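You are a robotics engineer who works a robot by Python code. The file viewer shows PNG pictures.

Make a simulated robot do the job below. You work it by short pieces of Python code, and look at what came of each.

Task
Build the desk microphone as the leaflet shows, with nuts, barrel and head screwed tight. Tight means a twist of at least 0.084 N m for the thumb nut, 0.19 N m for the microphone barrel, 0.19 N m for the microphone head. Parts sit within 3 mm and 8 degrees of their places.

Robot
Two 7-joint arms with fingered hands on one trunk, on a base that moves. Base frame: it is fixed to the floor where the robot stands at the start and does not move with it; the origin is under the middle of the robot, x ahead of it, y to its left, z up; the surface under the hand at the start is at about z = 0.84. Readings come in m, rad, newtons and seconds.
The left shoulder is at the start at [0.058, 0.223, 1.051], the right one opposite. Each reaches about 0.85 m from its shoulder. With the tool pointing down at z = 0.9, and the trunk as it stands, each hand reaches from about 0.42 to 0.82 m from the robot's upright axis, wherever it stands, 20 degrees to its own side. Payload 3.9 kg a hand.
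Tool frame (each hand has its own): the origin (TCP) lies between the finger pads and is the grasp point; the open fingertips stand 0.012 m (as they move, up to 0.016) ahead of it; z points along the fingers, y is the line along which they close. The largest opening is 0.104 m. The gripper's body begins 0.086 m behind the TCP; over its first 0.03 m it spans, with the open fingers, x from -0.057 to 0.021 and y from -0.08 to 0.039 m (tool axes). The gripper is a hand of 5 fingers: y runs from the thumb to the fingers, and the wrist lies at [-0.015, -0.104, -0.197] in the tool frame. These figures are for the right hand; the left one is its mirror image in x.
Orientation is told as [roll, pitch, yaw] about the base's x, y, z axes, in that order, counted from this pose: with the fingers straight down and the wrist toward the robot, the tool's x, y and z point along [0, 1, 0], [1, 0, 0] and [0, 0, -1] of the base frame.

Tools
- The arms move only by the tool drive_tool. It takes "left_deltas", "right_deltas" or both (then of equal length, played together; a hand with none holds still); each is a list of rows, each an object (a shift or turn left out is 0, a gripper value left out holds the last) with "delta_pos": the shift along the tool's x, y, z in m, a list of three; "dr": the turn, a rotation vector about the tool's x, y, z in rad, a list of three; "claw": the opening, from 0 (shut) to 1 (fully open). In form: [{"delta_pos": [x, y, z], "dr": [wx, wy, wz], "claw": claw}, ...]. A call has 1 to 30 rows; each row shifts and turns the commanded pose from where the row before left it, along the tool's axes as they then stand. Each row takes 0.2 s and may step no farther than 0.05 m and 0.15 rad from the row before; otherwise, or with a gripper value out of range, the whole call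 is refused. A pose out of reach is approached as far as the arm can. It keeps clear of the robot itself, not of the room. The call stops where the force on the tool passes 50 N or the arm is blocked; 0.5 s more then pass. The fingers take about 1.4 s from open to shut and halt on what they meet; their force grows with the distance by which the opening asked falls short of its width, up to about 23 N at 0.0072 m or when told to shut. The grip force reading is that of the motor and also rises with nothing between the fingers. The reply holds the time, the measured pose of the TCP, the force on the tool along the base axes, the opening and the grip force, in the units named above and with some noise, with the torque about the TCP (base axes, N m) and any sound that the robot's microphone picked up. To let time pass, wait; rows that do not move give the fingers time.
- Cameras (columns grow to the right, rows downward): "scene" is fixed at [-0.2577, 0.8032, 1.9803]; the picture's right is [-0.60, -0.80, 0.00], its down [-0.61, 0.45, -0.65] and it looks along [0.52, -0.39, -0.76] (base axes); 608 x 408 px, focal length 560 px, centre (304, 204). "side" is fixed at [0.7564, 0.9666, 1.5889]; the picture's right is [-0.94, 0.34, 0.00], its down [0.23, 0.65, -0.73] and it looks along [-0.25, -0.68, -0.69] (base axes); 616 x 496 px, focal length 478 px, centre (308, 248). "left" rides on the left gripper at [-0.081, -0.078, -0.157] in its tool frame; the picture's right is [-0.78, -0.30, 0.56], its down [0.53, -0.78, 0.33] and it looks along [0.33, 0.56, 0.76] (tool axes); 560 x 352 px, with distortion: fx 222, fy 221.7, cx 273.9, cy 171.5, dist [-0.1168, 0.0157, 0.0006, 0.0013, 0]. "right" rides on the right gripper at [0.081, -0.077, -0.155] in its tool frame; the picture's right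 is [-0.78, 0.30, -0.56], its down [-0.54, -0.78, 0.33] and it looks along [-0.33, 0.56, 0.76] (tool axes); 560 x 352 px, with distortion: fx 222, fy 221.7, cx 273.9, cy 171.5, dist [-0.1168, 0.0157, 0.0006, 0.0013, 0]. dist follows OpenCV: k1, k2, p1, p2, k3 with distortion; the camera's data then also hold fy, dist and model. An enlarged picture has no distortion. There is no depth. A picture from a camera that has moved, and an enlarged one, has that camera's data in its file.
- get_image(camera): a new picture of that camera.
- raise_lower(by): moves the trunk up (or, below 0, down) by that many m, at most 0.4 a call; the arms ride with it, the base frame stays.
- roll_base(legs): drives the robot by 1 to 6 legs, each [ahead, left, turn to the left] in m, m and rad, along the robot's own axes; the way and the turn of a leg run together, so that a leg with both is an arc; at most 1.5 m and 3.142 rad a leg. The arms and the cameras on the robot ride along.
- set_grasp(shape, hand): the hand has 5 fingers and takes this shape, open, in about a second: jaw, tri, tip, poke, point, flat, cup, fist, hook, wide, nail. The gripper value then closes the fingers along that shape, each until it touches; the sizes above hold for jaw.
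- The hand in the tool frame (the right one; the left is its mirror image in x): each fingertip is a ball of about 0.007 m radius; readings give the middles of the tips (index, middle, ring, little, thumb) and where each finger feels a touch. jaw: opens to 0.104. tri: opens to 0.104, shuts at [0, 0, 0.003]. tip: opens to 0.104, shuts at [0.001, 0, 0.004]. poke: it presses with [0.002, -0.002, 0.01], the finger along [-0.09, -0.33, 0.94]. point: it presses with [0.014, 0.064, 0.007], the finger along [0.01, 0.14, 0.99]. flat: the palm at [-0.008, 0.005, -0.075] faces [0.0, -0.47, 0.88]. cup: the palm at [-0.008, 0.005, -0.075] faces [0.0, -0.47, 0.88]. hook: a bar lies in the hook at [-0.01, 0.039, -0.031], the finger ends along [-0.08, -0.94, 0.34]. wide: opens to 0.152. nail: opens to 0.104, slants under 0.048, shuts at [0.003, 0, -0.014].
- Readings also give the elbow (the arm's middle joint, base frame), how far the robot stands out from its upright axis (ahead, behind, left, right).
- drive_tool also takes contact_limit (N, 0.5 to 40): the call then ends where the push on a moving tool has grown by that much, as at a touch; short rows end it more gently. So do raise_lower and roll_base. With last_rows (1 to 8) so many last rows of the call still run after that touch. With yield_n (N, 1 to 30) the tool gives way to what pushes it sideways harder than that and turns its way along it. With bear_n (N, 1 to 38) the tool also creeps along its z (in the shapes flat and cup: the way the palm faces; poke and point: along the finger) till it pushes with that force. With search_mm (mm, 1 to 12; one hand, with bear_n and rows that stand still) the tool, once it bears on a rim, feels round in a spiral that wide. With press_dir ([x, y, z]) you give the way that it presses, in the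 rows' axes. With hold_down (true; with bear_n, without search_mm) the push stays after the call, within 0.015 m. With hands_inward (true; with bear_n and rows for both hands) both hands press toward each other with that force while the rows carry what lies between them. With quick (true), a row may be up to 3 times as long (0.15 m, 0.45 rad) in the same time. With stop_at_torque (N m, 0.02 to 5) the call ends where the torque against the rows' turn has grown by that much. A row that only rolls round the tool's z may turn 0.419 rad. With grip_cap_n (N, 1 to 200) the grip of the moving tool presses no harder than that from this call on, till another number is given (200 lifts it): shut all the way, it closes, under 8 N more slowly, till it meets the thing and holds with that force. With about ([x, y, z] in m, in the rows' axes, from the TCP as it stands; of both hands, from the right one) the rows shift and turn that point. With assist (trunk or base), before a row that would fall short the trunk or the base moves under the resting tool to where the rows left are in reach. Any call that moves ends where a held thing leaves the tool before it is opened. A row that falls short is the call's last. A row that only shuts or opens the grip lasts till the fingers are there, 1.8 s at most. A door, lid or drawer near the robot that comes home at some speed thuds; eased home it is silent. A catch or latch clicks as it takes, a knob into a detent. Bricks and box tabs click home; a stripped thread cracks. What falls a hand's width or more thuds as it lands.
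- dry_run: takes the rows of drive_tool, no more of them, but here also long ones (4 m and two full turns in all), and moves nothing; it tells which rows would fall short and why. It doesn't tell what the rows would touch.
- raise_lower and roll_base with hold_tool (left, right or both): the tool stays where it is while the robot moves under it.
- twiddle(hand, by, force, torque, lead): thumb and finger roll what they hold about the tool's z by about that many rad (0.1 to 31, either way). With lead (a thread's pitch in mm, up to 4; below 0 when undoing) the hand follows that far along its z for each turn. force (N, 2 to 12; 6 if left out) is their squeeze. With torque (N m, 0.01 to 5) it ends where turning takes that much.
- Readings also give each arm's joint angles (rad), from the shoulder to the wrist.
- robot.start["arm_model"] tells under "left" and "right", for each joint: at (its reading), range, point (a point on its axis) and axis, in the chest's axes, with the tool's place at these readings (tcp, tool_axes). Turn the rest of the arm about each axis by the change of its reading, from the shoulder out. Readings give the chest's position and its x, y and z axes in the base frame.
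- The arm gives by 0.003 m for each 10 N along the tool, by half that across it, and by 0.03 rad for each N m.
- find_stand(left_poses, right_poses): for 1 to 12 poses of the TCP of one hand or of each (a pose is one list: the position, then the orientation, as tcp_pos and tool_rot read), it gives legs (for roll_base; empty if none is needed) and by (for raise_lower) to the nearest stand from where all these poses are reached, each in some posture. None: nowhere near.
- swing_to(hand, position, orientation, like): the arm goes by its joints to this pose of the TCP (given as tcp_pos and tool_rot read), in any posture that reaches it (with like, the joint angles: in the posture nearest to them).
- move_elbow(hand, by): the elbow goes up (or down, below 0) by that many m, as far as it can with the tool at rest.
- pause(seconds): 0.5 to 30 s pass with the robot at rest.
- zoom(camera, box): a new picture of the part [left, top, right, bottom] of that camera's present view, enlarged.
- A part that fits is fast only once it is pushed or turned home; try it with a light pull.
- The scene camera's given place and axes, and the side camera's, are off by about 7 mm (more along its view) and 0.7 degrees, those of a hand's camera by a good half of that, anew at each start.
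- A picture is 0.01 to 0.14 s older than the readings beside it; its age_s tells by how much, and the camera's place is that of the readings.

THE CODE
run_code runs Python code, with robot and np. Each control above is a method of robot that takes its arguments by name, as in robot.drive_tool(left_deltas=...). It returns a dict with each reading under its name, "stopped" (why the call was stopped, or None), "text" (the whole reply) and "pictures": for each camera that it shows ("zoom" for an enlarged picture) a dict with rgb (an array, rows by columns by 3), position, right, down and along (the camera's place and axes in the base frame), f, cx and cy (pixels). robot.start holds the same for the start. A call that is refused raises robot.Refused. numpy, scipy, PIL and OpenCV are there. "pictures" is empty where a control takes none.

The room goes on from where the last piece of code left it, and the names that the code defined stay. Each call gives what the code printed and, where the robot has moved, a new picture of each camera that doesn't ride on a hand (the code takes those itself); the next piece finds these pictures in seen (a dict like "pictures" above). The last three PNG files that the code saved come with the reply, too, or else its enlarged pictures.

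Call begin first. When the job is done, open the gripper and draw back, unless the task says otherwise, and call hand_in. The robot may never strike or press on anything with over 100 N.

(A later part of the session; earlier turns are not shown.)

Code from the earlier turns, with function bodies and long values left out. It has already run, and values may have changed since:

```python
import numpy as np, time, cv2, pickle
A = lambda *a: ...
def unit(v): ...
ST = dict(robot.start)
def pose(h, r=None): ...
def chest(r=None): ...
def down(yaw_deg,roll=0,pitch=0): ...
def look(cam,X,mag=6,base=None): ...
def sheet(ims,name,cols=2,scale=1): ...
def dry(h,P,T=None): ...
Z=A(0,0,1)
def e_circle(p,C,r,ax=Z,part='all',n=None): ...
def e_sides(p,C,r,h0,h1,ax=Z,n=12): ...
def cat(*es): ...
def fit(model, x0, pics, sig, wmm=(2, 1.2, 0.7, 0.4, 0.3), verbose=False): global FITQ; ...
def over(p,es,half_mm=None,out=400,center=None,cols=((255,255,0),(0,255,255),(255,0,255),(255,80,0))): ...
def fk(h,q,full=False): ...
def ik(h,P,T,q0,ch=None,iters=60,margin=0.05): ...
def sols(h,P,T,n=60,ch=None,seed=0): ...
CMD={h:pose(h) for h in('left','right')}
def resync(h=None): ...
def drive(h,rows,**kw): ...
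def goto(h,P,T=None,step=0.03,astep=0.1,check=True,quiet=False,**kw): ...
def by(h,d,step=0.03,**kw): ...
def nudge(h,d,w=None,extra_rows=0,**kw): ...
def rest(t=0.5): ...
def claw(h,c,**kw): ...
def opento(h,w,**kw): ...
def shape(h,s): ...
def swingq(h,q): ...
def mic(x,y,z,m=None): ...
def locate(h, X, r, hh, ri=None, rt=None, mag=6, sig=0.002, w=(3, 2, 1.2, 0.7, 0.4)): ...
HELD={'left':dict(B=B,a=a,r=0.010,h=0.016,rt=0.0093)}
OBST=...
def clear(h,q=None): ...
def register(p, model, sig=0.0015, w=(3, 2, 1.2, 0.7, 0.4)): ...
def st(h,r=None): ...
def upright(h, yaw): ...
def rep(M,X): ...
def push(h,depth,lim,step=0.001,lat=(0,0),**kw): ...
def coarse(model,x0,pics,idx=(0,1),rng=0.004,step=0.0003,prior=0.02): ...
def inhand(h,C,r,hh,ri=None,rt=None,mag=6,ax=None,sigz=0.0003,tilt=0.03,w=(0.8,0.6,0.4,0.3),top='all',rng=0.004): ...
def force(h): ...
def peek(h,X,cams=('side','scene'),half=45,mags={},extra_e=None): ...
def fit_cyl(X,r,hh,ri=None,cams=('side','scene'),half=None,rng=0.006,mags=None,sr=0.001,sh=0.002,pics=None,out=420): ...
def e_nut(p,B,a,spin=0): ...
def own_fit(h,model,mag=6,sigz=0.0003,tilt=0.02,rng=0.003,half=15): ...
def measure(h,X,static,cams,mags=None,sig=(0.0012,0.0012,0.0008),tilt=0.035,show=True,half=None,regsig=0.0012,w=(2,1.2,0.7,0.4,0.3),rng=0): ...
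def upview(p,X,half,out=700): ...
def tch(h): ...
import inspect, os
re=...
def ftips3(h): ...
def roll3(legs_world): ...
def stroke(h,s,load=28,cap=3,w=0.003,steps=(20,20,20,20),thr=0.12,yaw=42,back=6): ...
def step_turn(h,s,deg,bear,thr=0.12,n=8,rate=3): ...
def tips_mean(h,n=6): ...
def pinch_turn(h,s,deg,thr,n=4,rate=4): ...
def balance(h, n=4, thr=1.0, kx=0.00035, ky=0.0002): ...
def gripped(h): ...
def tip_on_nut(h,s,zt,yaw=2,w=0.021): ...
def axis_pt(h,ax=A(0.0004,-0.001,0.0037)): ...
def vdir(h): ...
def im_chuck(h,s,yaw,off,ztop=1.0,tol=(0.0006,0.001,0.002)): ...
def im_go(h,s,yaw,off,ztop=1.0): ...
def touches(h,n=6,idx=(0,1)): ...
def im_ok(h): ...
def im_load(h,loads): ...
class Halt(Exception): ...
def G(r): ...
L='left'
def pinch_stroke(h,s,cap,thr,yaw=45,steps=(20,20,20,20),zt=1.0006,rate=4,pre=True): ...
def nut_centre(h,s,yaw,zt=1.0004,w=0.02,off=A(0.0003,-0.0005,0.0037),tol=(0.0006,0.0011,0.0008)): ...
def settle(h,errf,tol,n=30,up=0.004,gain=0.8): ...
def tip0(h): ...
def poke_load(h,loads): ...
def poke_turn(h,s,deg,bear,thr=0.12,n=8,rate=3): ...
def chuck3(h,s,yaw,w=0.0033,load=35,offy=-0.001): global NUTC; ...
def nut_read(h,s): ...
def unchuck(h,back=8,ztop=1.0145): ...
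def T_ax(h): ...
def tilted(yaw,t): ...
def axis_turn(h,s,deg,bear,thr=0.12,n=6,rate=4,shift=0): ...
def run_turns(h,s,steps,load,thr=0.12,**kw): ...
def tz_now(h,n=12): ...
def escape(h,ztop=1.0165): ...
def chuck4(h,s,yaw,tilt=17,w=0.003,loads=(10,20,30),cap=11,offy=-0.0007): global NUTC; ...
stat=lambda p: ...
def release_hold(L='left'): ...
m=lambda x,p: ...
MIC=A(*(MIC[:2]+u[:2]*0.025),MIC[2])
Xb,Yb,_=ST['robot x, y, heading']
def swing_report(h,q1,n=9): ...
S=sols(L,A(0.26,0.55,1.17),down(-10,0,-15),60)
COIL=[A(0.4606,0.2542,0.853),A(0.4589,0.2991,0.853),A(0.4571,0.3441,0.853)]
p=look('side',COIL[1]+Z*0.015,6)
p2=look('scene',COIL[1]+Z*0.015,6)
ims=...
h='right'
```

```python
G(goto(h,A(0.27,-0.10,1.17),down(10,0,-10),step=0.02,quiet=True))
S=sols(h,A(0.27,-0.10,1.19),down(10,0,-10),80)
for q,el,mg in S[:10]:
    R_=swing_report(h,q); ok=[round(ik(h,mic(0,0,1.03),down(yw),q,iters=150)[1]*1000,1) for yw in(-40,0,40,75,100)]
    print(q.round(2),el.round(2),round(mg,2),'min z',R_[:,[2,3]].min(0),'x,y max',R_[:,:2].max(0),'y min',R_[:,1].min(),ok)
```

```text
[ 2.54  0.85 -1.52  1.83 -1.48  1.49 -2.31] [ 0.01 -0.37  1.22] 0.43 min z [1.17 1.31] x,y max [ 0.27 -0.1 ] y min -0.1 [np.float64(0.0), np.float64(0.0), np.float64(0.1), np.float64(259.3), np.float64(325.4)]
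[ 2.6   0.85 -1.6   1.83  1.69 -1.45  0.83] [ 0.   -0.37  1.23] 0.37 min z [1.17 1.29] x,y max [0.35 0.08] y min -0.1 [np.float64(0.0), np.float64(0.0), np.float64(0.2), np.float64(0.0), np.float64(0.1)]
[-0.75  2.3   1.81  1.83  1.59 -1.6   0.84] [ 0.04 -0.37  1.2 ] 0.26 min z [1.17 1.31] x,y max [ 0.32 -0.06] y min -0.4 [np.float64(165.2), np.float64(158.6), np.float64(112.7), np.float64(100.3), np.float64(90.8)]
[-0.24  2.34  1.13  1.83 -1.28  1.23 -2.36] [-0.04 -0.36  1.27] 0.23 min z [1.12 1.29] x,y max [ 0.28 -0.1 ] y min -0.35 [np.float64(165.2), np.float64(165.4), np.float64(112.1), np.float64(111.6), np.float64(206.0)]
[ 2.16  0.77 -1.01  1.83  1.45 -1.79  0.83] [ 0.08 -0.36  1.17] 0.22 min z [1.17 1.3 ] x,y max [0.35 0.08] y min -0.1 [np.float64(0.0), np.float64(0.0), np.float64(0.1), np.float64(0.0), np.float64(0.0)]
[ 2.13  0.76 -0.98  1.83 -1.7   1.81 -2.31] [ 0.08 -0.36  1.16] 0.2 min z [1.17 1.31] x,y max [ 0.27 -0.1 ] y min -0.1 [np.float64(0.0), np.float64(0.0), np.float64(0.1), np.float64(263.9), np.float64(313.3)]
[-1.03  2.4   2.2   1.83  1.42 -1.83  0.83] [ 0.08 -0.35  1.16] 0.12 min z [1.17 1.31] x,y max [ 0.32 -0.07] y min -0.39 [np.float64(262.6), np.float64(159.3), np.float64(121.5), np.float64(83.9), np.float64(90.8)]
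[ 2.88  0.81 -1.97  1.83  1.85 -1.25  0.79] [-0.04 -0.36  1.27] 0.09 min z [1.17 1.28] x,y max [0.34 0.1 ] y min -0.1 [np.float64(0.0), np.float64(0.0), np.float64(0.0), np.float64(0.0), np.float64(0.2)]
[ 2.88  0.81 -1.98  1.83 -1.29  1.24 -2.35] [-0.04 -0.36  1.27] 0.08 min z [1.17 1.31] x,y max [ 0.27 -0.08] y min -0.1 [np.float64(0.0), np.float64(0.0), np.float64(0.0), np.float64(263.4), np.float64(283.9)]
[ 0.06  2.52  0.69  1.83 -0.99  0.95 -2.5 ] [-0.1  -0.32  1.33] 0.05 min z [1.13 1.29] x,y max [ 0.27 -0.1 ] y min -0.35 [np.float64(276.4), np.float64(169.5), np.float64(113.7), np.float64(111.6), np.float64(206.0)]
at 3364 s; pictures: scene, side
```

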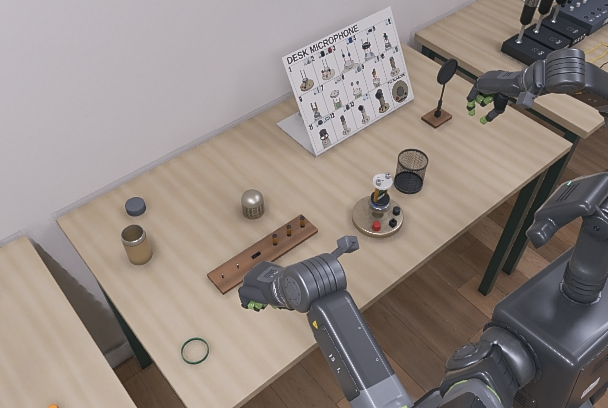

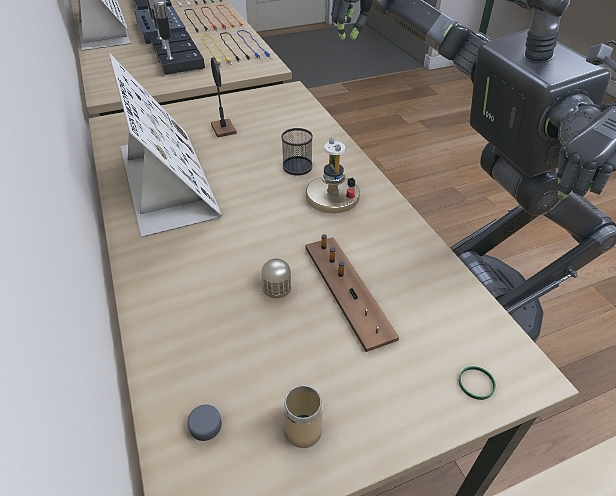

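```python
G(swingq(h,S[1][0])); shape(h,'tri'); opento(h,0.024,grip_cap_n=3)
G(goto(h,A(0.31,-0.02,1.12),down(10),step=0.02,quiet=True))
print(OBST)
roll3([(-0.18,0.46,None),(-0.12,0.46,0.0)])
print(st(h),ST['right_joint angles'],clear(h))
for c in COIL: print(dry(h,c+Z*0.032,down(10))['text'].split('\n')[0][:100], clear(h,ik(h,c+Z*0.032,down(10),ST['right_joint angles'])[0]))
```

```text
r p=[ 0.27   -0.1003  1.1905] rpy=[-0.1 -9.9 10.1] F=[-0.2  0.2  0.1] T=[0.01, 0.01, 0.01] w=0.0177 g=0.1 [2.531, 0.859, -1.511, 1.827, 1.658, -1.499, 0.829] 
{'mic': [array([0.3673, 0.0755, 0.997 ]), 0.02], 'cup': [array([ 0.41 , -0.075,  0.945]), 0.042], 'pop': [array([ 0.548, -0.4  ,  1.06 ]), 0.035], 'barrel': [array([0.64, 0.63, 0.93]), 0.028], 'head': [array([0.59 , 0.32 , 0.915]), 0.028], 'rack': [array([0.455, 0.48 , 0.91 ]), 0.04], 'leaf1': [array([0.74, 0.02, 1.05]), 0.02], 'leaf2': [array([ 0.74, -0.15,  1.05]), 0.02], 'leaf3': [array([ 0.74, -0.3 ,  1.05]), 0.02]}
base [-0.1267, 0.465, 0.019] None 
r p=[0.3777 0.3778 1.1187] rpy=[ 0.1 -0.2 12.7] F=[ 0.1  0.2 -0.3] T=[0.0, 0.02, 0.02] w=0.0251 g=0.0 [2.4, 0.607, -1.593, 1.712, 1.648, -1.449, 0.941] mic 238mm
every row is in reach mic 66mm
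every row is in reach mic 84mm
every row is in reach mic 99mm
at 3380 s; pictures: scene, side
```

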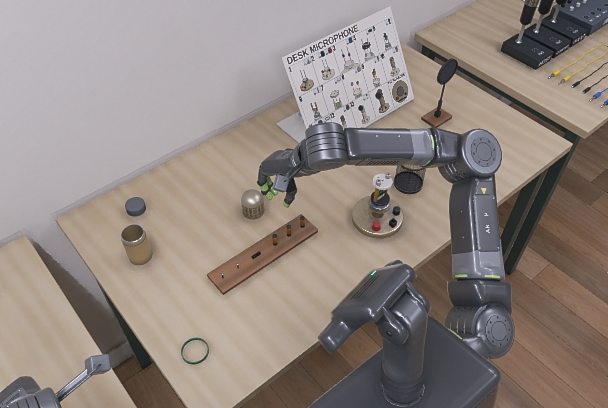

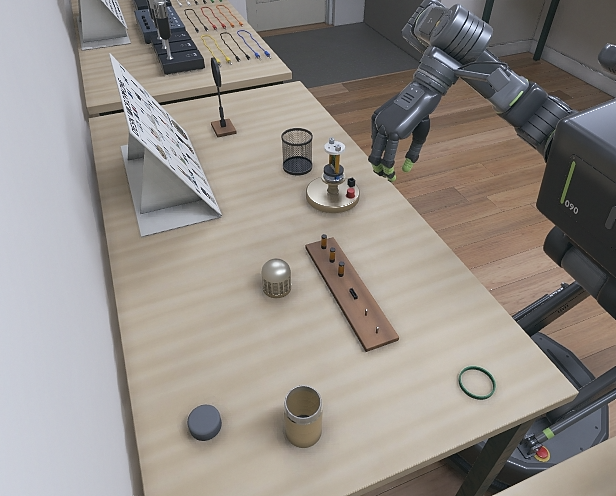

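```python
OBST['mic'][0][2]=1.025
RC,HC=0.0059,0.0346
def coil_centre(h,X,yaw=5,zt=0.8815):
    T=down(yaw); off=A(0.0003,0.0003,0.0037); opento(h,0.024,grip_cap_n=3)
    G(goto(h,A(X[0],X[1],zt+0.04)-T@off,T,quiet=True)); rest()
    Xr,im,q=locate(h,np.array(X,float),RC,HC,None,None,6,sig=0.003,w=(4,3,2,1.2,0.7,0.4)); print(' seen',Xr,q,clear(h))
    if q<0.35 or np.linalg.norm(Xr-X)>0.006: sheet([im],'a.png'); raise Halt('not found')
    G(goto(h,A(Xr[0],Xr[1],zt+0.001)-T@off,T,step=0.006,quiet=True,contact_limit=2.5)); keep={'X':Xr}
    def errf():
        if np.linalg.norm(force(h))>2.5: raise Halt('force')
        Xn,im,q=locate(h,keep['X'],RC,HC,None,None,6); keep.update(X=Xn,im=im,q=q); P,Tm=pose(h); return A(Xn[0],Xn[1],zt)-(P+Tm@off)
    if not settle(h,errf,(0.0007,0.001,0.001)): raise Halt('not centred')
    print(st(h),keep['q'],keep['X']); return keep['X'],keep['im']
Xr,im=coil_centre(h,COIL[0])
sheet([im]+peek(h,Xr+Z*0.025,('side','right'),half=35,mags={'right':4}),'a.png',3)
```

```text
seen [0.4615 0.2536 0.853 ] 0.73 mic 74mm
 settled 5 [[-0.7, -1.0, -1.3], [-2.8, -2.3, 1.4], [-0.0, -0.1, -0.4]]
r p=[0.4599 0.2545 0.8848] rpy=[-0.1 -0.1  5.2] F=[ 0.1  0.2 -0. ] T=[0.02, 0.01, -0.01] w=0.0251 g=0.1 0.55 [0.4601 0.2548 0.853 ]
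at 3393 s; pictures: scene, side, a.png
```

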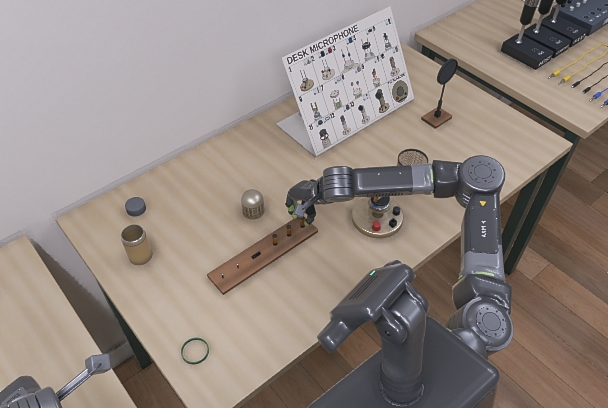

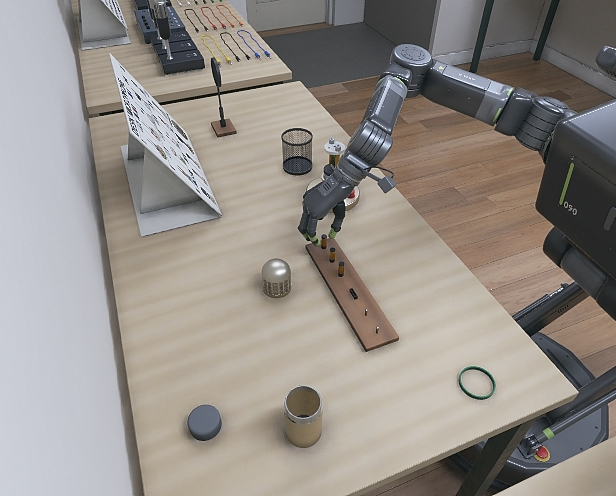

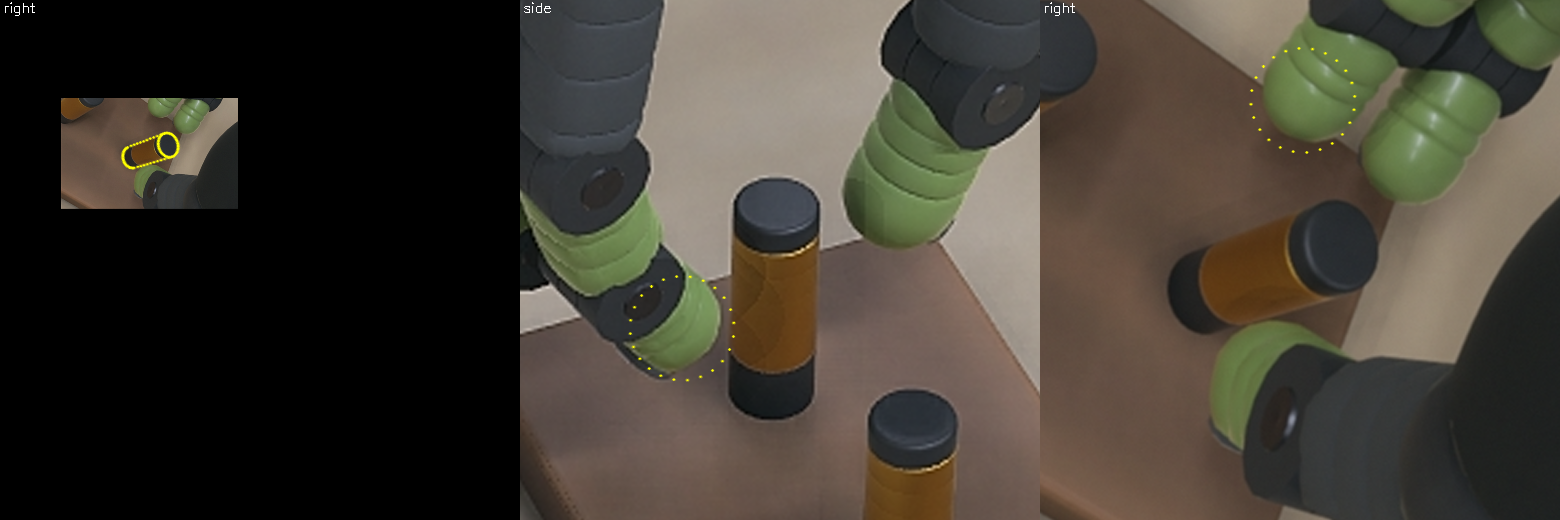

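```python
def coil_take(h,Xr):
    P,Tm=pose(h); C0=Tm.T@(Xr-P); C0[1]=0.001
    claw(h,0,grip_cap_n=3); rest(); print(st(h),tch(h),ftips3(h))
    assert sum(t is not None for t in tch(h))>=2
    G(by(h,A(0,0,0.014),0.002,quiet=True,contact_limit=2.5)); G(by(h,A(0,0,0.012),0.004,quiet=True)); rest()
    B,a,im2=inhand(h,C0,RC,HC,None,None,6,ax=Tm.T@Z,tilt=0.04,w=(2,1.2,0.7,0.4,0.3)); print(st(h),tch(h))
    HELD[h]=dict(B=B,a=a,r=RC,h=HC); return im2
im2=coil_take(h,Xr)
P,T=pose(h); Xh=P+T@HELD[h]['B']
sheet([im2]+[upview(look(c,Xh,6),Xh+Z*0.008,30,520) for c in('side','scene')],'a.png',3)
```

```text
r p=[0.4599 0.2545 0.8848] rpy=[-0.1 -0.1  5.2] F=[-0.3  0.2  0.3] T=[-0.03, -0.03, 0.04] w=0.0047 g=3.0 [[4.6, 5.3, 4.7], [-3.7, 5.8, 3.5], None, None, [-0.9, -3.9, 4.4]] [  9.2   8.7   3.7  -8.5  10.5   4.2   0.3 -10.7   2.7]
 in hand: bottom [-0.82 -0.79 31.77] tilt deg [-0.1  5.7] q [0.25]
r p=[0.4614 0.2534 0.9118] rpy=[-0.1 -0.1  5.2] F=[-0.4 -0.2 -0.3] T=[-0.01, -0.02, 0.01] w=0.003 g=3.0 [[5.8, 5.7, 4.2], [-3.8, 4.3, 4.2], None, None, [1.4, -4.5, 3.7]]
at 3399 s; pictures: scene, side, a.png
```

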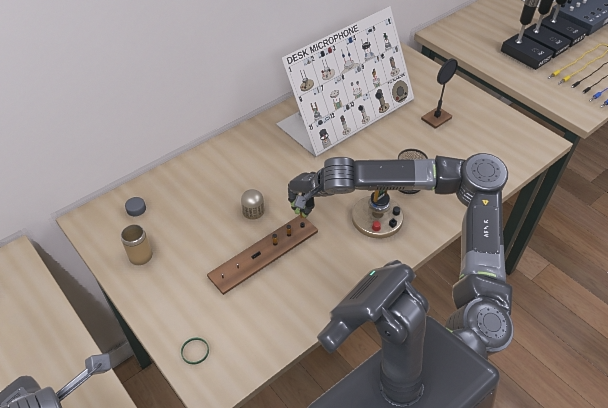

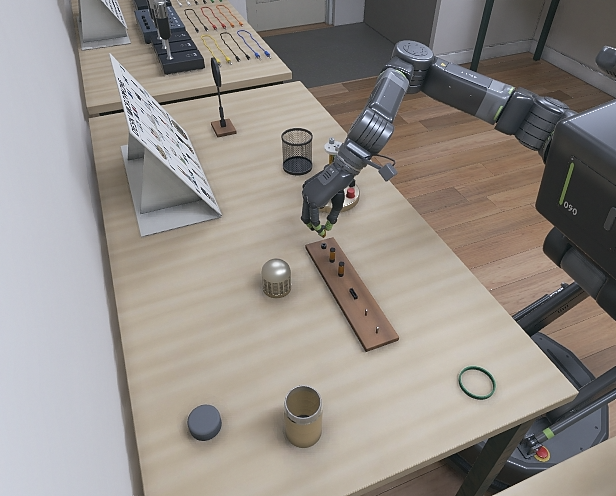

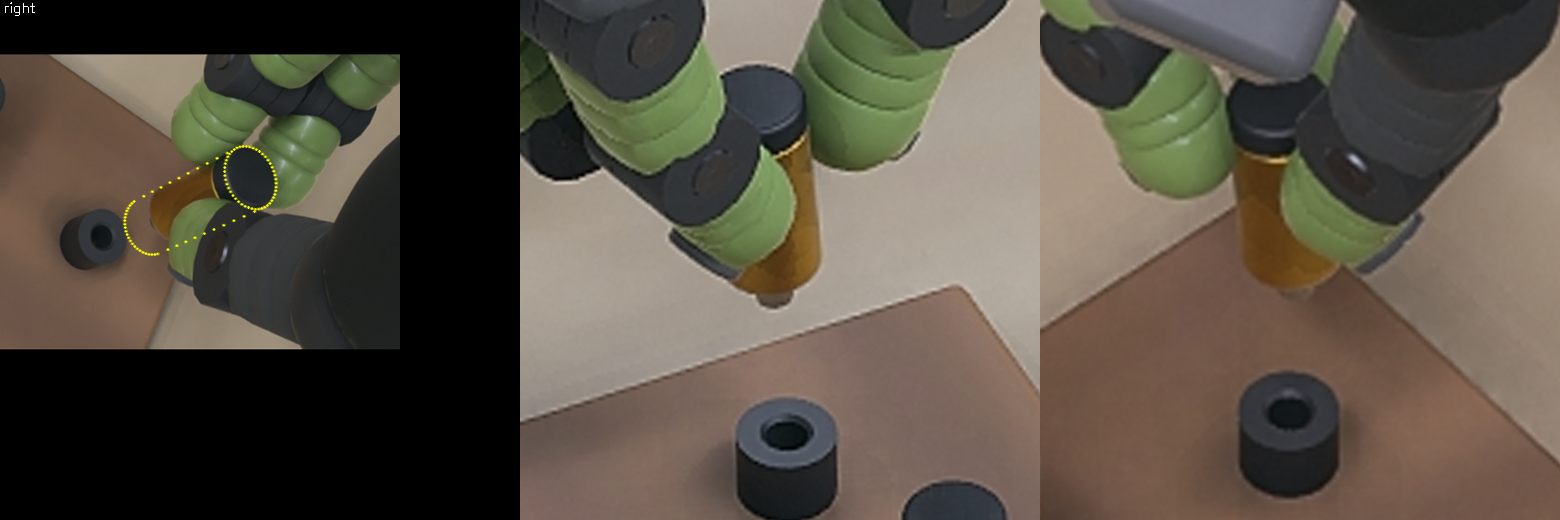

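```python
def e_coil(p,B,a,spin=0,Lp=0.0065,hb=0.026,rp=0.0021,hc=0.0048):
    # B: the pin's tip
    S=B+a*Lp
    return cat(e_circle(p,S+a*hb,0.0056,a,'far',40),e_circle(p,S+a*(hb-hc),0.0059,a,'near',36),e_circle(p,S+a*0.0002,0.0058,a,'near',48),e_sides(p,S,0.0059,0.001,hb-0.001,a,14),
               e_circle(p,B+a*0.0002,rp-0.0002,a,'near',20),e_sides(p,B,rp,0.0006,0.0022,a,3))
P,T=pose(h); Xh=P+T@A(0,-0.001,0.015); PS=[look(c,Xh,6) for c in('side','scene','right')]
def m(x,p):
    a=unit(A(x[3],x[4],1)); top=P+T@A(0.0006,0.001,-0.0028)+x[:3]+(x[8:11] if p['cam']=='right' else 0)
    return e_coil(p,top-a*(x[5]+x[6]),a,Lp=x[5],hb=x[6],rp=x[7])
x=A(0,0,0,0.07,0,0.0065,0.026,0.0021,0,0,0)
x=coarse(m,x,PS[:2],idx=(0,1,2),rng=0.003,step=0.0004)
x=fit(m,x,PS,[0.001]*3+[0.06,0.06,0.001,0.001,0.0002]+[0.0015]*3,(2,1.5,1,0.7,0.4,0.3)); print(x*1000,FITQ)
sheet([over(p,m(x,p),24,600,center=Xh) for p in PS],'a.png',3)
```

```text
[  2.4139  -1.7273  -0.3678 110.8265  -3.3628   6.1158  26.0508   2.2032   0.6001  -0.3803  -0.4223] [0.52, 0.45, 0.32]
at 3399 s; pictures: a.png
```

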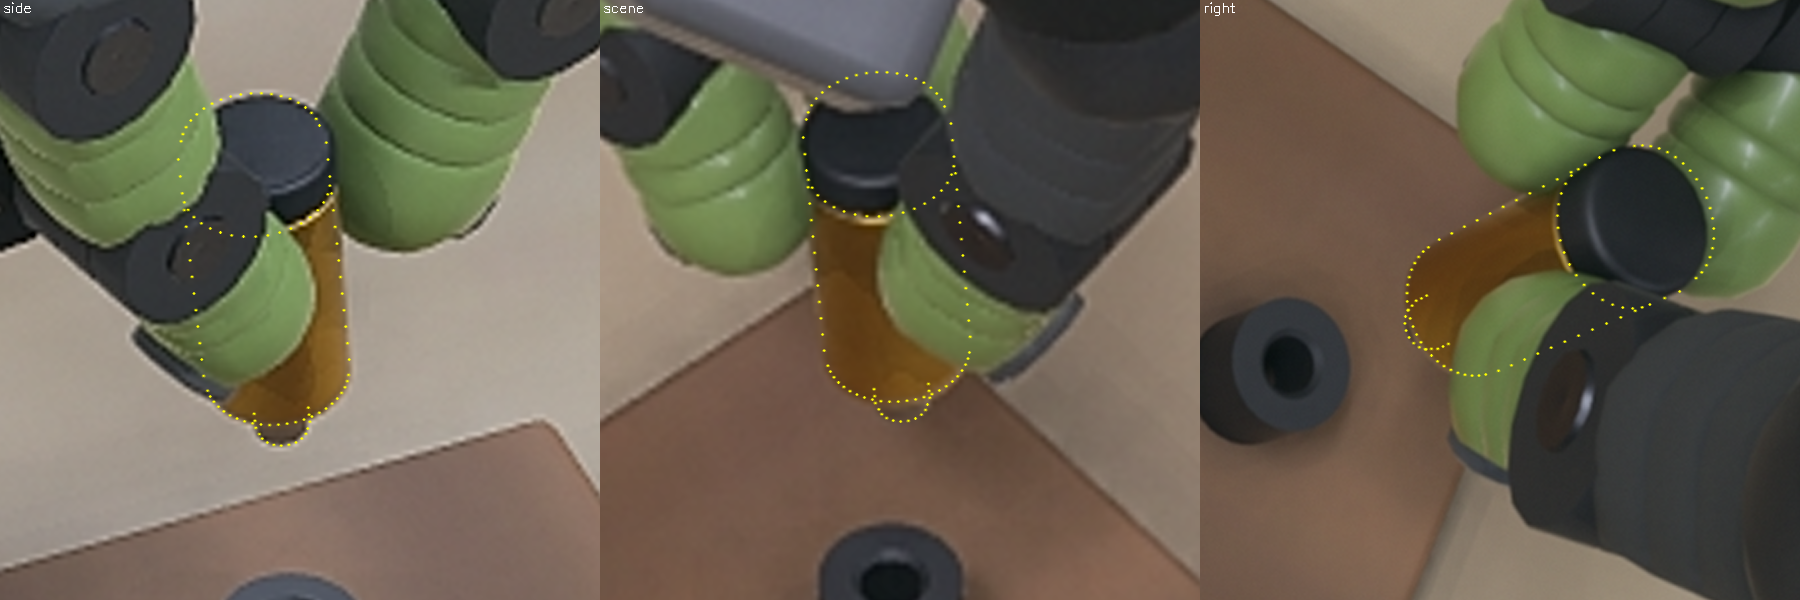

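```python
import functools
LP=0.0061; HCO=0.0321
e_coil2=lambda p,B,a,spin=0: e_coil(p,B,a,Lp=LP,hb=0.026,rp=0.0022)
a=unit(A(x[3],x[4],1)); top=P+T@A(0.0006,0.001,-0.0028)+x[:3]+x[8:11]
HELD[h]=dict(B=T.T@(top-a*HCO-P),a=T.T@a,r=RC,h=HCO,model=e_coil2); print(HELD[h]['B'],HELD[h]['a'])
def to_mic_stand():
    G(by(h,A(0,0,0.05),0.012,quiet=True)); Xb,Yb,Hb=ST['robot x, y, heading']
    G(goto(h,A(Xb+0.47,Yb-0.10,1.115),down(30),step=0.02,astep=0.06,quiet=True))
    roll3([(-0.17,Yb,None),(-0.17,0.085,0.0)]); print(st(h),tch(h))
to_mic_stand()
ZPL=0.9889
def top_model(p,C,yaw,holes=(0,1),nuts=True,dz=0):
    u=A(np.cos(yaw),np.sin(yaw),0); C=A(C[0],C[1],ZPL+dz)
    es=[e_circle(p,C-Z*0.0003,0.0240,part='far',n=60),e_circle(p,C-Z*0.0066,0.0242,part='near',n=60)]+[e_circle(p,C+u*0.0145*k,0.0025,n=20) for k in holes]
    if nuts: es+=[e_nut(p,mic(0,0.017*s,ZPL-0.0001+dz),Z) for s in(1,-1)]
    return cat(*es)
PS=[look(c,mic(0,0,ZPL),6) for c in('side','scene')]
PS=[register(p,lambda p: cat(*[e_nut(p,mic(0,0.017*s,ZPL-0.0001),Z) for s in(1,-1)]),0.001) for p in PS]; print([p['reg']*1000 for p in PS],[p['regq'] for p in PS])
m=lambda x,p: top_model(p,mic(0,0,0)+A(x[0],x[1],0),MIC[2]+x[2],nuts=False,dz=x[3])
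x=fit(m,A(0,0,0,0),PS,[0.0006,0.0006,0.03,0.0003],(1,0.6,0.4,0.3)); print(x[:2]*1000,np.degrees(x[2]),x[3]*1000,FITQ); PLX=x.copy()
im=own_fit(h,e_coil2,rng=0.002,half=22,tilt=0.04)
sheet([over(p,[m(x,p),cat(*[e_nut(p,mic(0,0.017*s,ZPL-0.0001),Z) for s in(1,-1)])],28,600,center=mic(0,0,ZPL)) for p in PS]+[im],'a.png',3)
```

```text
[-0.0013  0.0002  0.0299] [-0.0152  0.1114 -0.9937]
base [-0.1674, 0.1006, 0.001] None 
r p=[ 0.3001 -0.0046  1.1163] rpy=[ 0.2  0.  28.6] F=[ 0.  -0.1 -0.3] T=[0.03, 0.04, -0.01] w=0.0039 g=3.5 [[5.9, 5.2, 3.7], [-3.7, 5.3, 4.3], None, None, [0.0, -5.2, 4.8]]
[array([0.2624, 0.1656, 0.5048]), array([-0.3338,  0.231 ,  0.2506])] [0.7, 0.77]
[0.3689 0.618 ] -0.6718301300418793 -0.2286378036852912 [0.64, 0.62]
 own: B [-1.01  1.38 29.9 ] [-1.3  6.8] [0.36]
at 3409 s; pictures: scene, side, a.png
```

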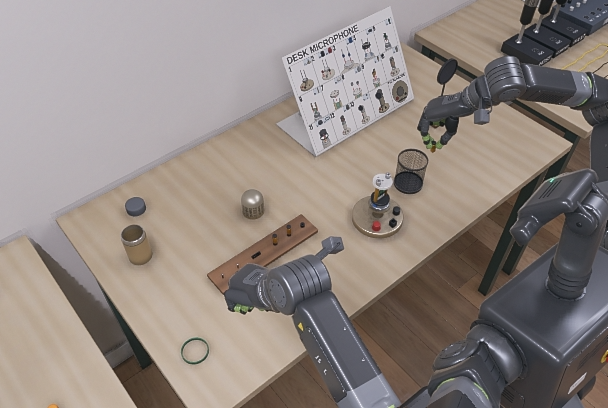

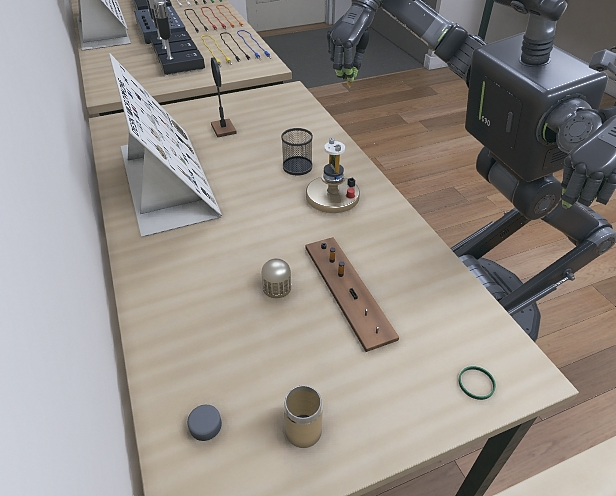

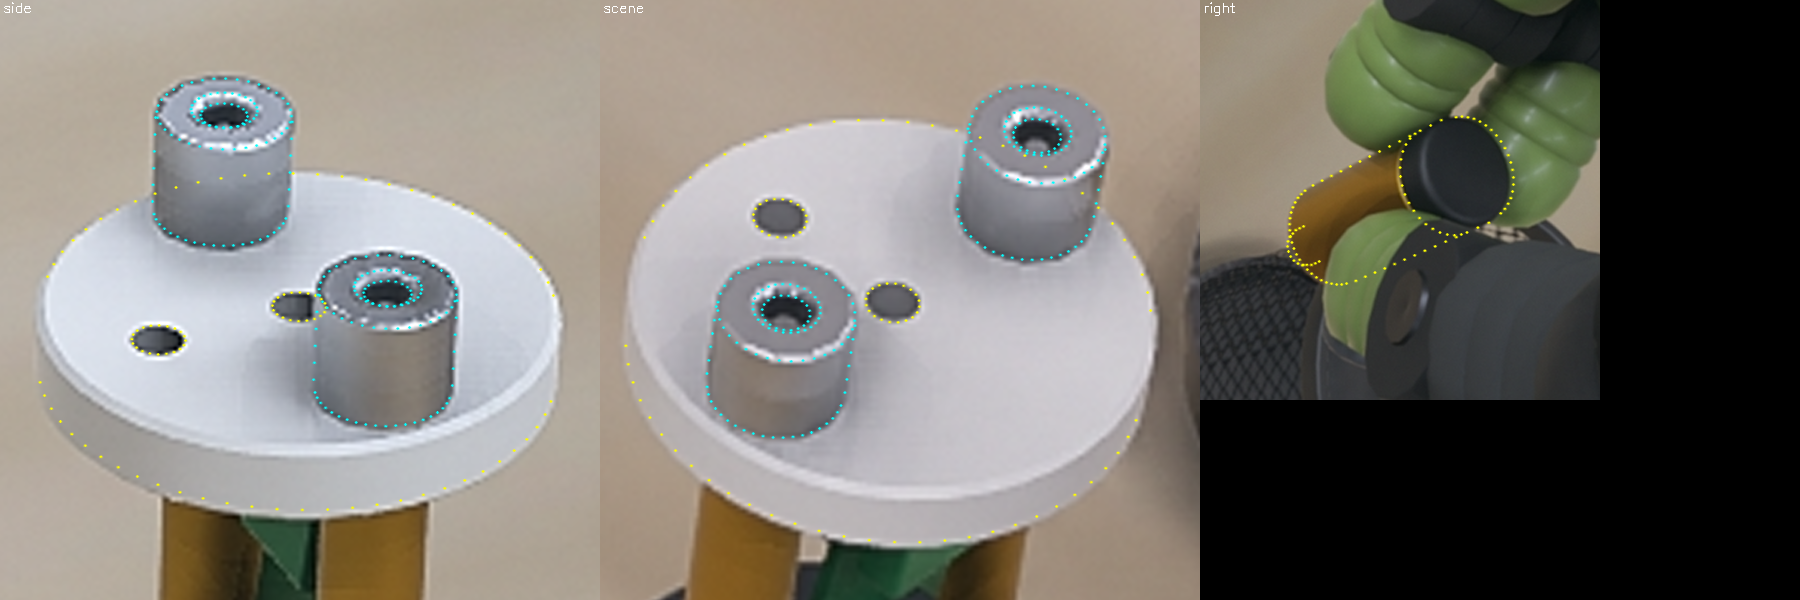

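```python
def HOLE(k): yw=MIC[2]+PLX[2]; return mic(0,0,ZPL+PLX[3])+A(PLX[0],PLX[1],0)+0.0145*k*A(np.cos(yw),np.sin(yw),0)
def s_top(p,holes=(0,1)):
    C=HOLE(0); return cat(top_model(p,C,MIC[2]+PLX[2],holes,nuts=False,dz=PLX[3]),*[e_nut(p,mic(0,0.017*s,ZPL-0.0001),Z) for s in(1,-1)])
KC=dict(half=26,tilt=0.04,rng=0.003)
def coil_over(h,k,yaw=74,hz=0.035):
    T=upright(h,yaw); X=HOLE(k)
    G(goto(h,X+Z*(hz+0.025)-T@HELD[h]['B'],T,step=0.015,astep=0.07,quiet=True)); rest(); own_fit(h,e_coil2,rng=0.0015,half=22,tilt=0.04); T=upright(h,yaw)
    G(goto(h,X+Z*hz-T@HELD[h]['B'],T,step=0.006,quiet=True)); rest(); print(st(h),clear(h))
    return T
T=coil_over(h,-1,hz=0.012)
G(goto(h,HOLE(-1)+Z*0.005-T@HELD[h]['B'],T,step=0.003,quiet=True,contact_limit=1.5)); rest()
M=measure(h,HOLE(-1)+Z*0.01,s_top,('side','scene','right'),{'right':4},**KC); rep(M,HOLE(-1))
sheet(M['ims'],'a.png',3,1.5)
```

```text
own: B [ 1.05  0.83 29.92] [-0.9  6.7] [0.37]
r p=[0.3517 0.0706 1.032 ] rpy=[-1.1 -6.4 73.9] F=[-0.5  0.3 -0.1] T=[0.01, 0.02, 0.01] w=0.0034 g=3.2 mic 163mm
 off mm [ 1.42 -2.53  6.6 ] tilt [-0.3  0.2] q [0.45, 0.39, 0.31] regq [0.62, 0.4, 0.17] reg [[0.6, 1.1, 1.1], [-0.6, 0.5, 0.7], [-0.6, 0.1, 1.0]]
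at 3417 s; pictures: scene, side, a.png
```

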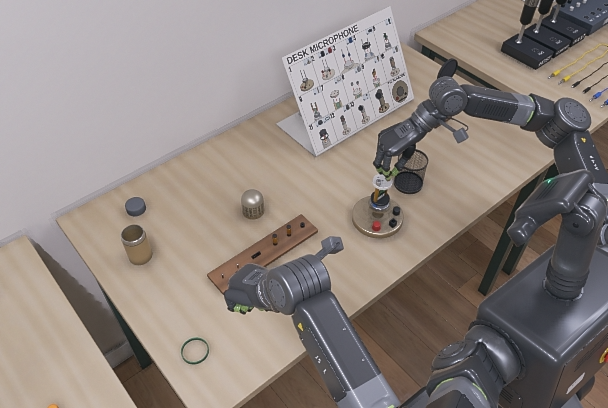

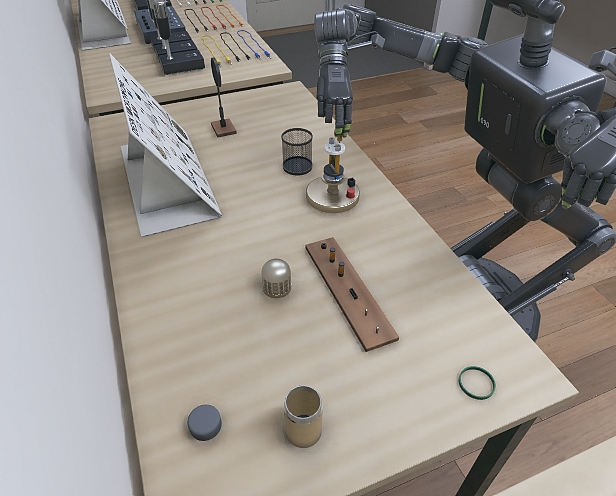

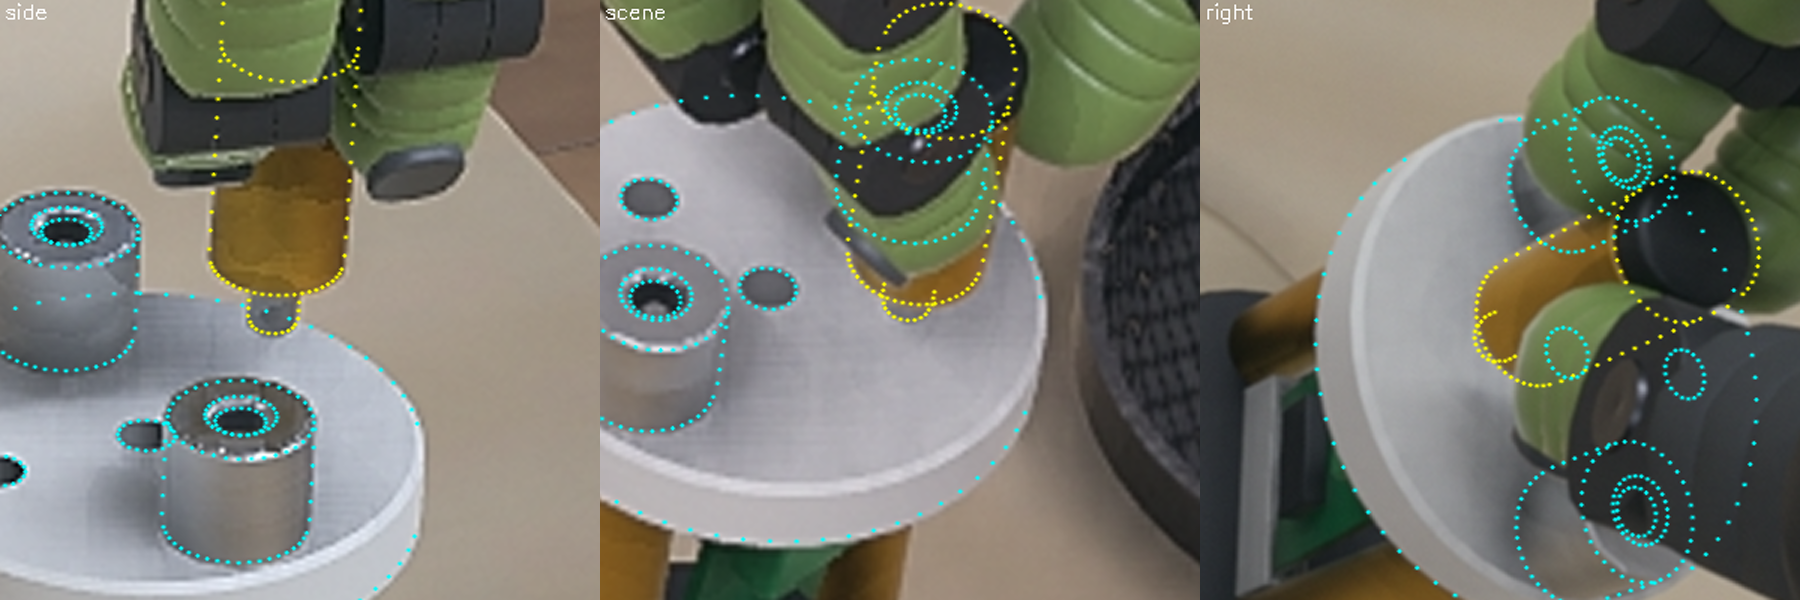

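```python
def servo4(h,X,gap,static,cams,mags=None,tol=0.0005,ztol=0.0012,n=25,Xlook=None,minq=0.18,up=0.003,**kw):
    keep={}
    log=[]; ok=False
    for k in range(n):
        rest(); M=measure(h,X if Xlook is None else Xlook,static,cams,mags,**kw); e=X+A(0,0,gap)-M['B']; log.append((-e*1000).round(1).tolist())
        if sorted(M['q'])[-min(2,len(M['q']))]<minq: print(' poor fit'); break
        if np.linalg.norm(e[:2])<tol and abs(e[2])<ztol: ok=True; break
        if np.linalg.norm(e[:2])>0.006: print(' too far'); break
        if np.linalg.norm(force(h)[:2])>2.5: print(' force'); break
        P,T=CMD[h]; g=0.85 if k==0 else (0.5 if k<3 else 0.25); d=e*g
        if k==0 or k%3==0 and up: drive(h,[{'delta_pos':(T.T@v).tolist()} for v in (A(0,0,up)+d,A(0,0,-up/2),A(0,0,-up/2))]); CMD[h]=(P+d,T)
        else: nudge(h,d)
    M['ok']=ok; print(' servo',ok,len(log),log[-5:]); rep(M,X); return M
X=HOLE(-1)
M=servo4(h,X,0.0024,s_top,('side','scene','right'),{'right':4},Xlook=X+Z*0.008,**KC); ims=M['ims']
if M['ok']:
    z0=pose(h)[0][2]; zb0=M['B'][2]
    s=push(h,0.0075,1.0,step=0.0007); print('pin tip below plate top mm',((X[2]-zb0+(z0-pose(h)[0][2]))*1000).round(1),tch(h))
    M=measure(h,X+Z*0.008,s_top,('side','scene','right'),{'right':4},**KC); rep(M,X); ims+=M['ims']
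sheet(ims,'a.png',3,1.3)
```

```text
servo True 5 [[2.0, -2.1, 4.1], [-0.1, -0.6, -0.4], [0.0, -0.6, -0.3], [0.0, -0.6, -0.4], [0.2, 0.3, -0.2]]
 off mm [0.15 0.34 2.22] tilt [-1.1 -0.4] q [0.44, 0.43, 0.21] regq [0.55, 0.4, 0.15] reg [[0.6, 1.0, 1.1], [-0.6, 0.5, 0.8], [-0.3, -0.2, 1.7]]
r p=[0.3513 0.0731 1.0109] rpy=[-1.1 -6.4 73.9] F=[0.1 0.1 0.1] T=[0.0, -0.01, -0.03] w=0.0025 g=2.6 | stopped in row 11 (right hand): touch 
pin tip below plate top mm 5.7 [[5.7, 4.8, 3.4], [-4.4, 4.6, 4.3], None, None, [1.1, -4.5, 4.3]]
 off mm [ 0.28  0.29 -5.72] tilt [-0.1 -0.5] q [0.23, 0.3, 0.25] regq [0.51, 0.38, 0.13] reg [[0.6, 0.9, 1.1], [-0.5, 0.5, 0.7], [0.2, -0.2, -0.4]]
at 3426 s; pictures: scene, side, a.png
```

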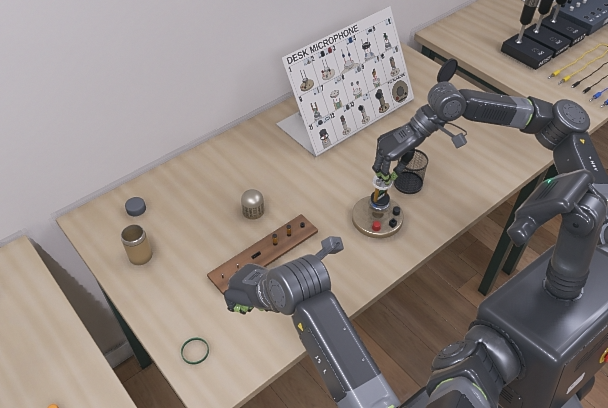

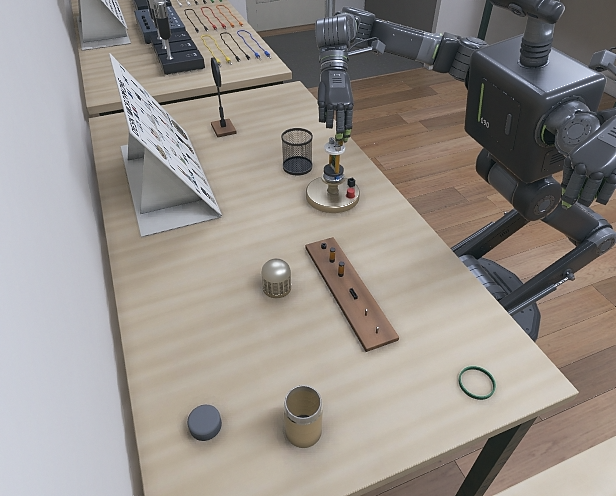

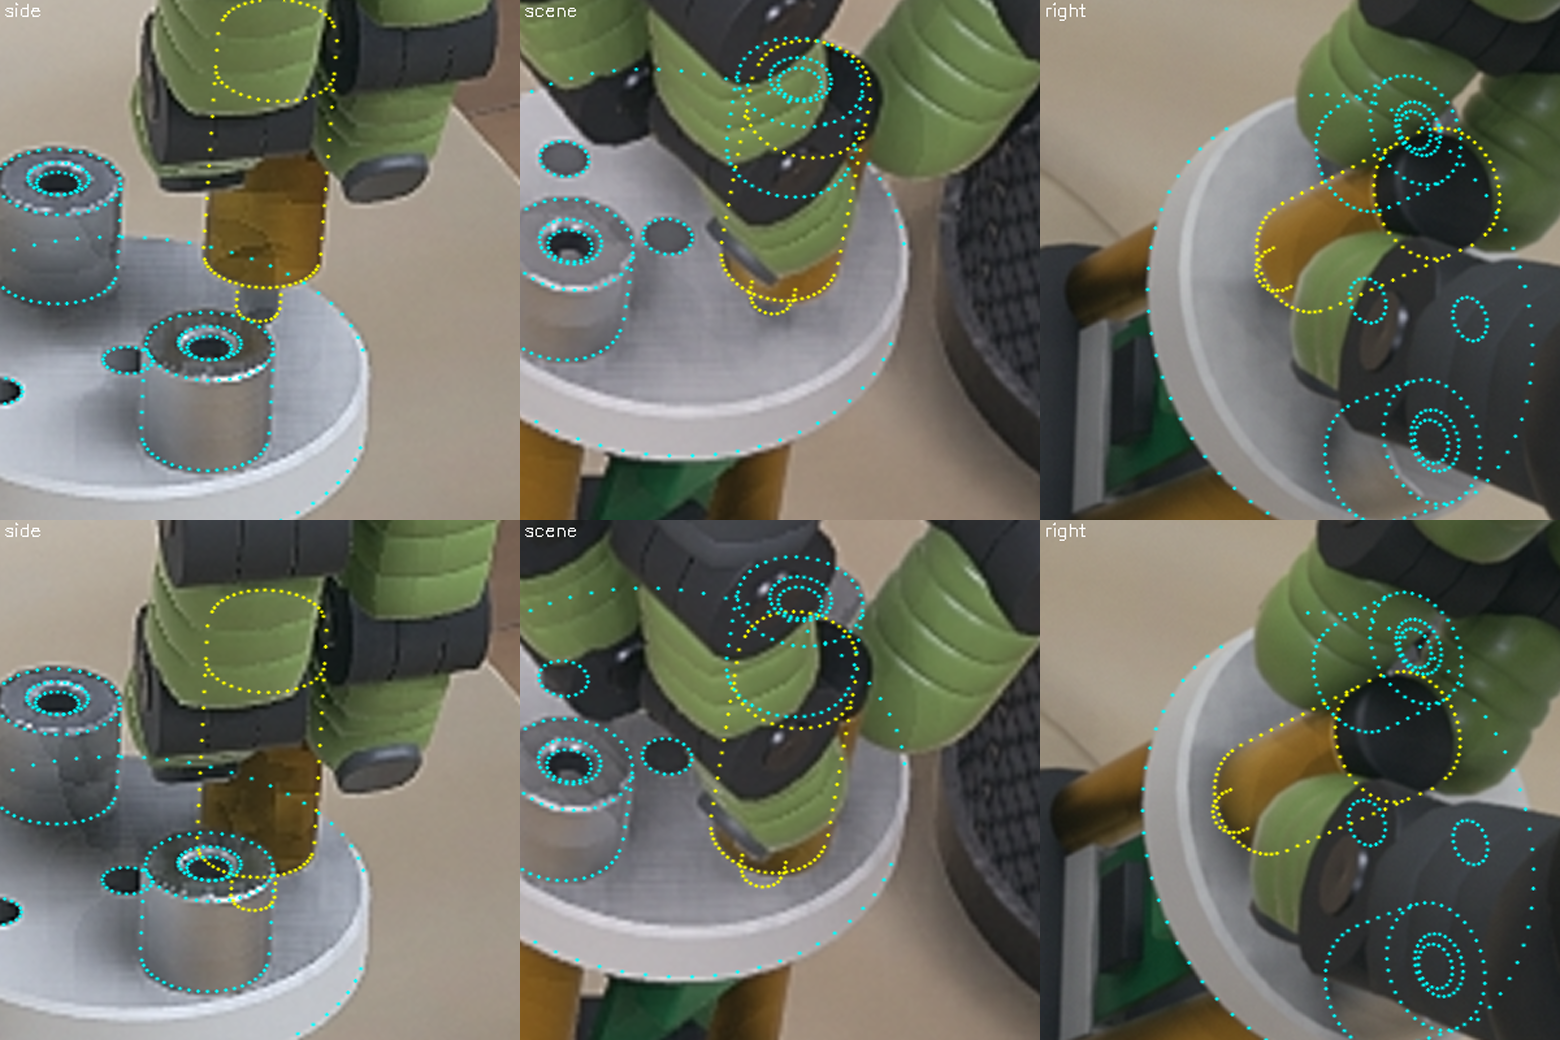

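```python
def coil_release(h,lift=0.0015):
    if lift: nudge(h,A(0,0,lift),extra_rows=2)
    r=drive(h,[{'claw':0.007/0.104},{},{'claw':0.0105/0.104},{},{'claw':0.0145/0.104},{},{}]); rest(); print(st(h),tch(h),ftips3(h))
    resync(h); G(by(h,A(0,0,0.022),0.003,quiet=True,contact_limit=2)); G(by(h,A(-0.01,-0.02,0.06),0.015,quiet=True)); HELD.pop(h,None); rest()
def coil_check(ks_):
    ims=[]; PS=[register(look(c,mic(0,0,1.0),6),lambda p: s_top(p,()),0.001) for c in('side','scene')]
    ms=[]
    for k in ks_:
        def m(x,p,k=k): return e_coil_top(p,HOLE(k)+x[:3],unit(A(x[3],x[4],1)))
        x=coarse(m,np.zeros(5),PS,idx=(2,),rng=0.004,step=0.0002); x=fit(m,x,PS,[0.0003,0.0003,0.001,0.04,0.04],(1.2,0.7,0.4,0.3)); ms.append((m,x))
        print(' coil',k,'foot off mm',(x[:3]*1000).round(1),'tilt',np.degrees(x[3:]).round(1),FITQ)
    return [over(p,[cat(*[m(x,p) for m,x in ms])],32,600,center=mic(0,0,1.0)) for p in PS]
def e_coil_top(p,S,a): return cat(e_circle(p,S+a*0.026,0.0056,a,'far',40),e_circle(p,S+a*0.0212,0.0059,a,'near',36),e_circle(p,S+a*0.0002,0.0058,a,'near',30),e_sides(p,S,0.0059,0.012,0.025,a,10))
coil_release(h)
sheet(coil_check([-1]),'a.png',2)
```

```text
r p=[0.3512 0.072  1.012 ] rpy=[-1.1 -6.4 73.9] F=[-0.1 -0.4  0.2] T=[-0.02, 0.01, 0.02] w=0.0129 g=0.1 [None, None, None, None, None] [  8.9  14.    4.5  -7.6  13.5   4.6   0.2 -14.3   3.1]
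 coil -1 foot off mm [-0.3 -0.  -0.2] tilt [-0.3 -0.7] [0.79, 0.89]
at 3433 s; pictures: scene, side, a.png
```

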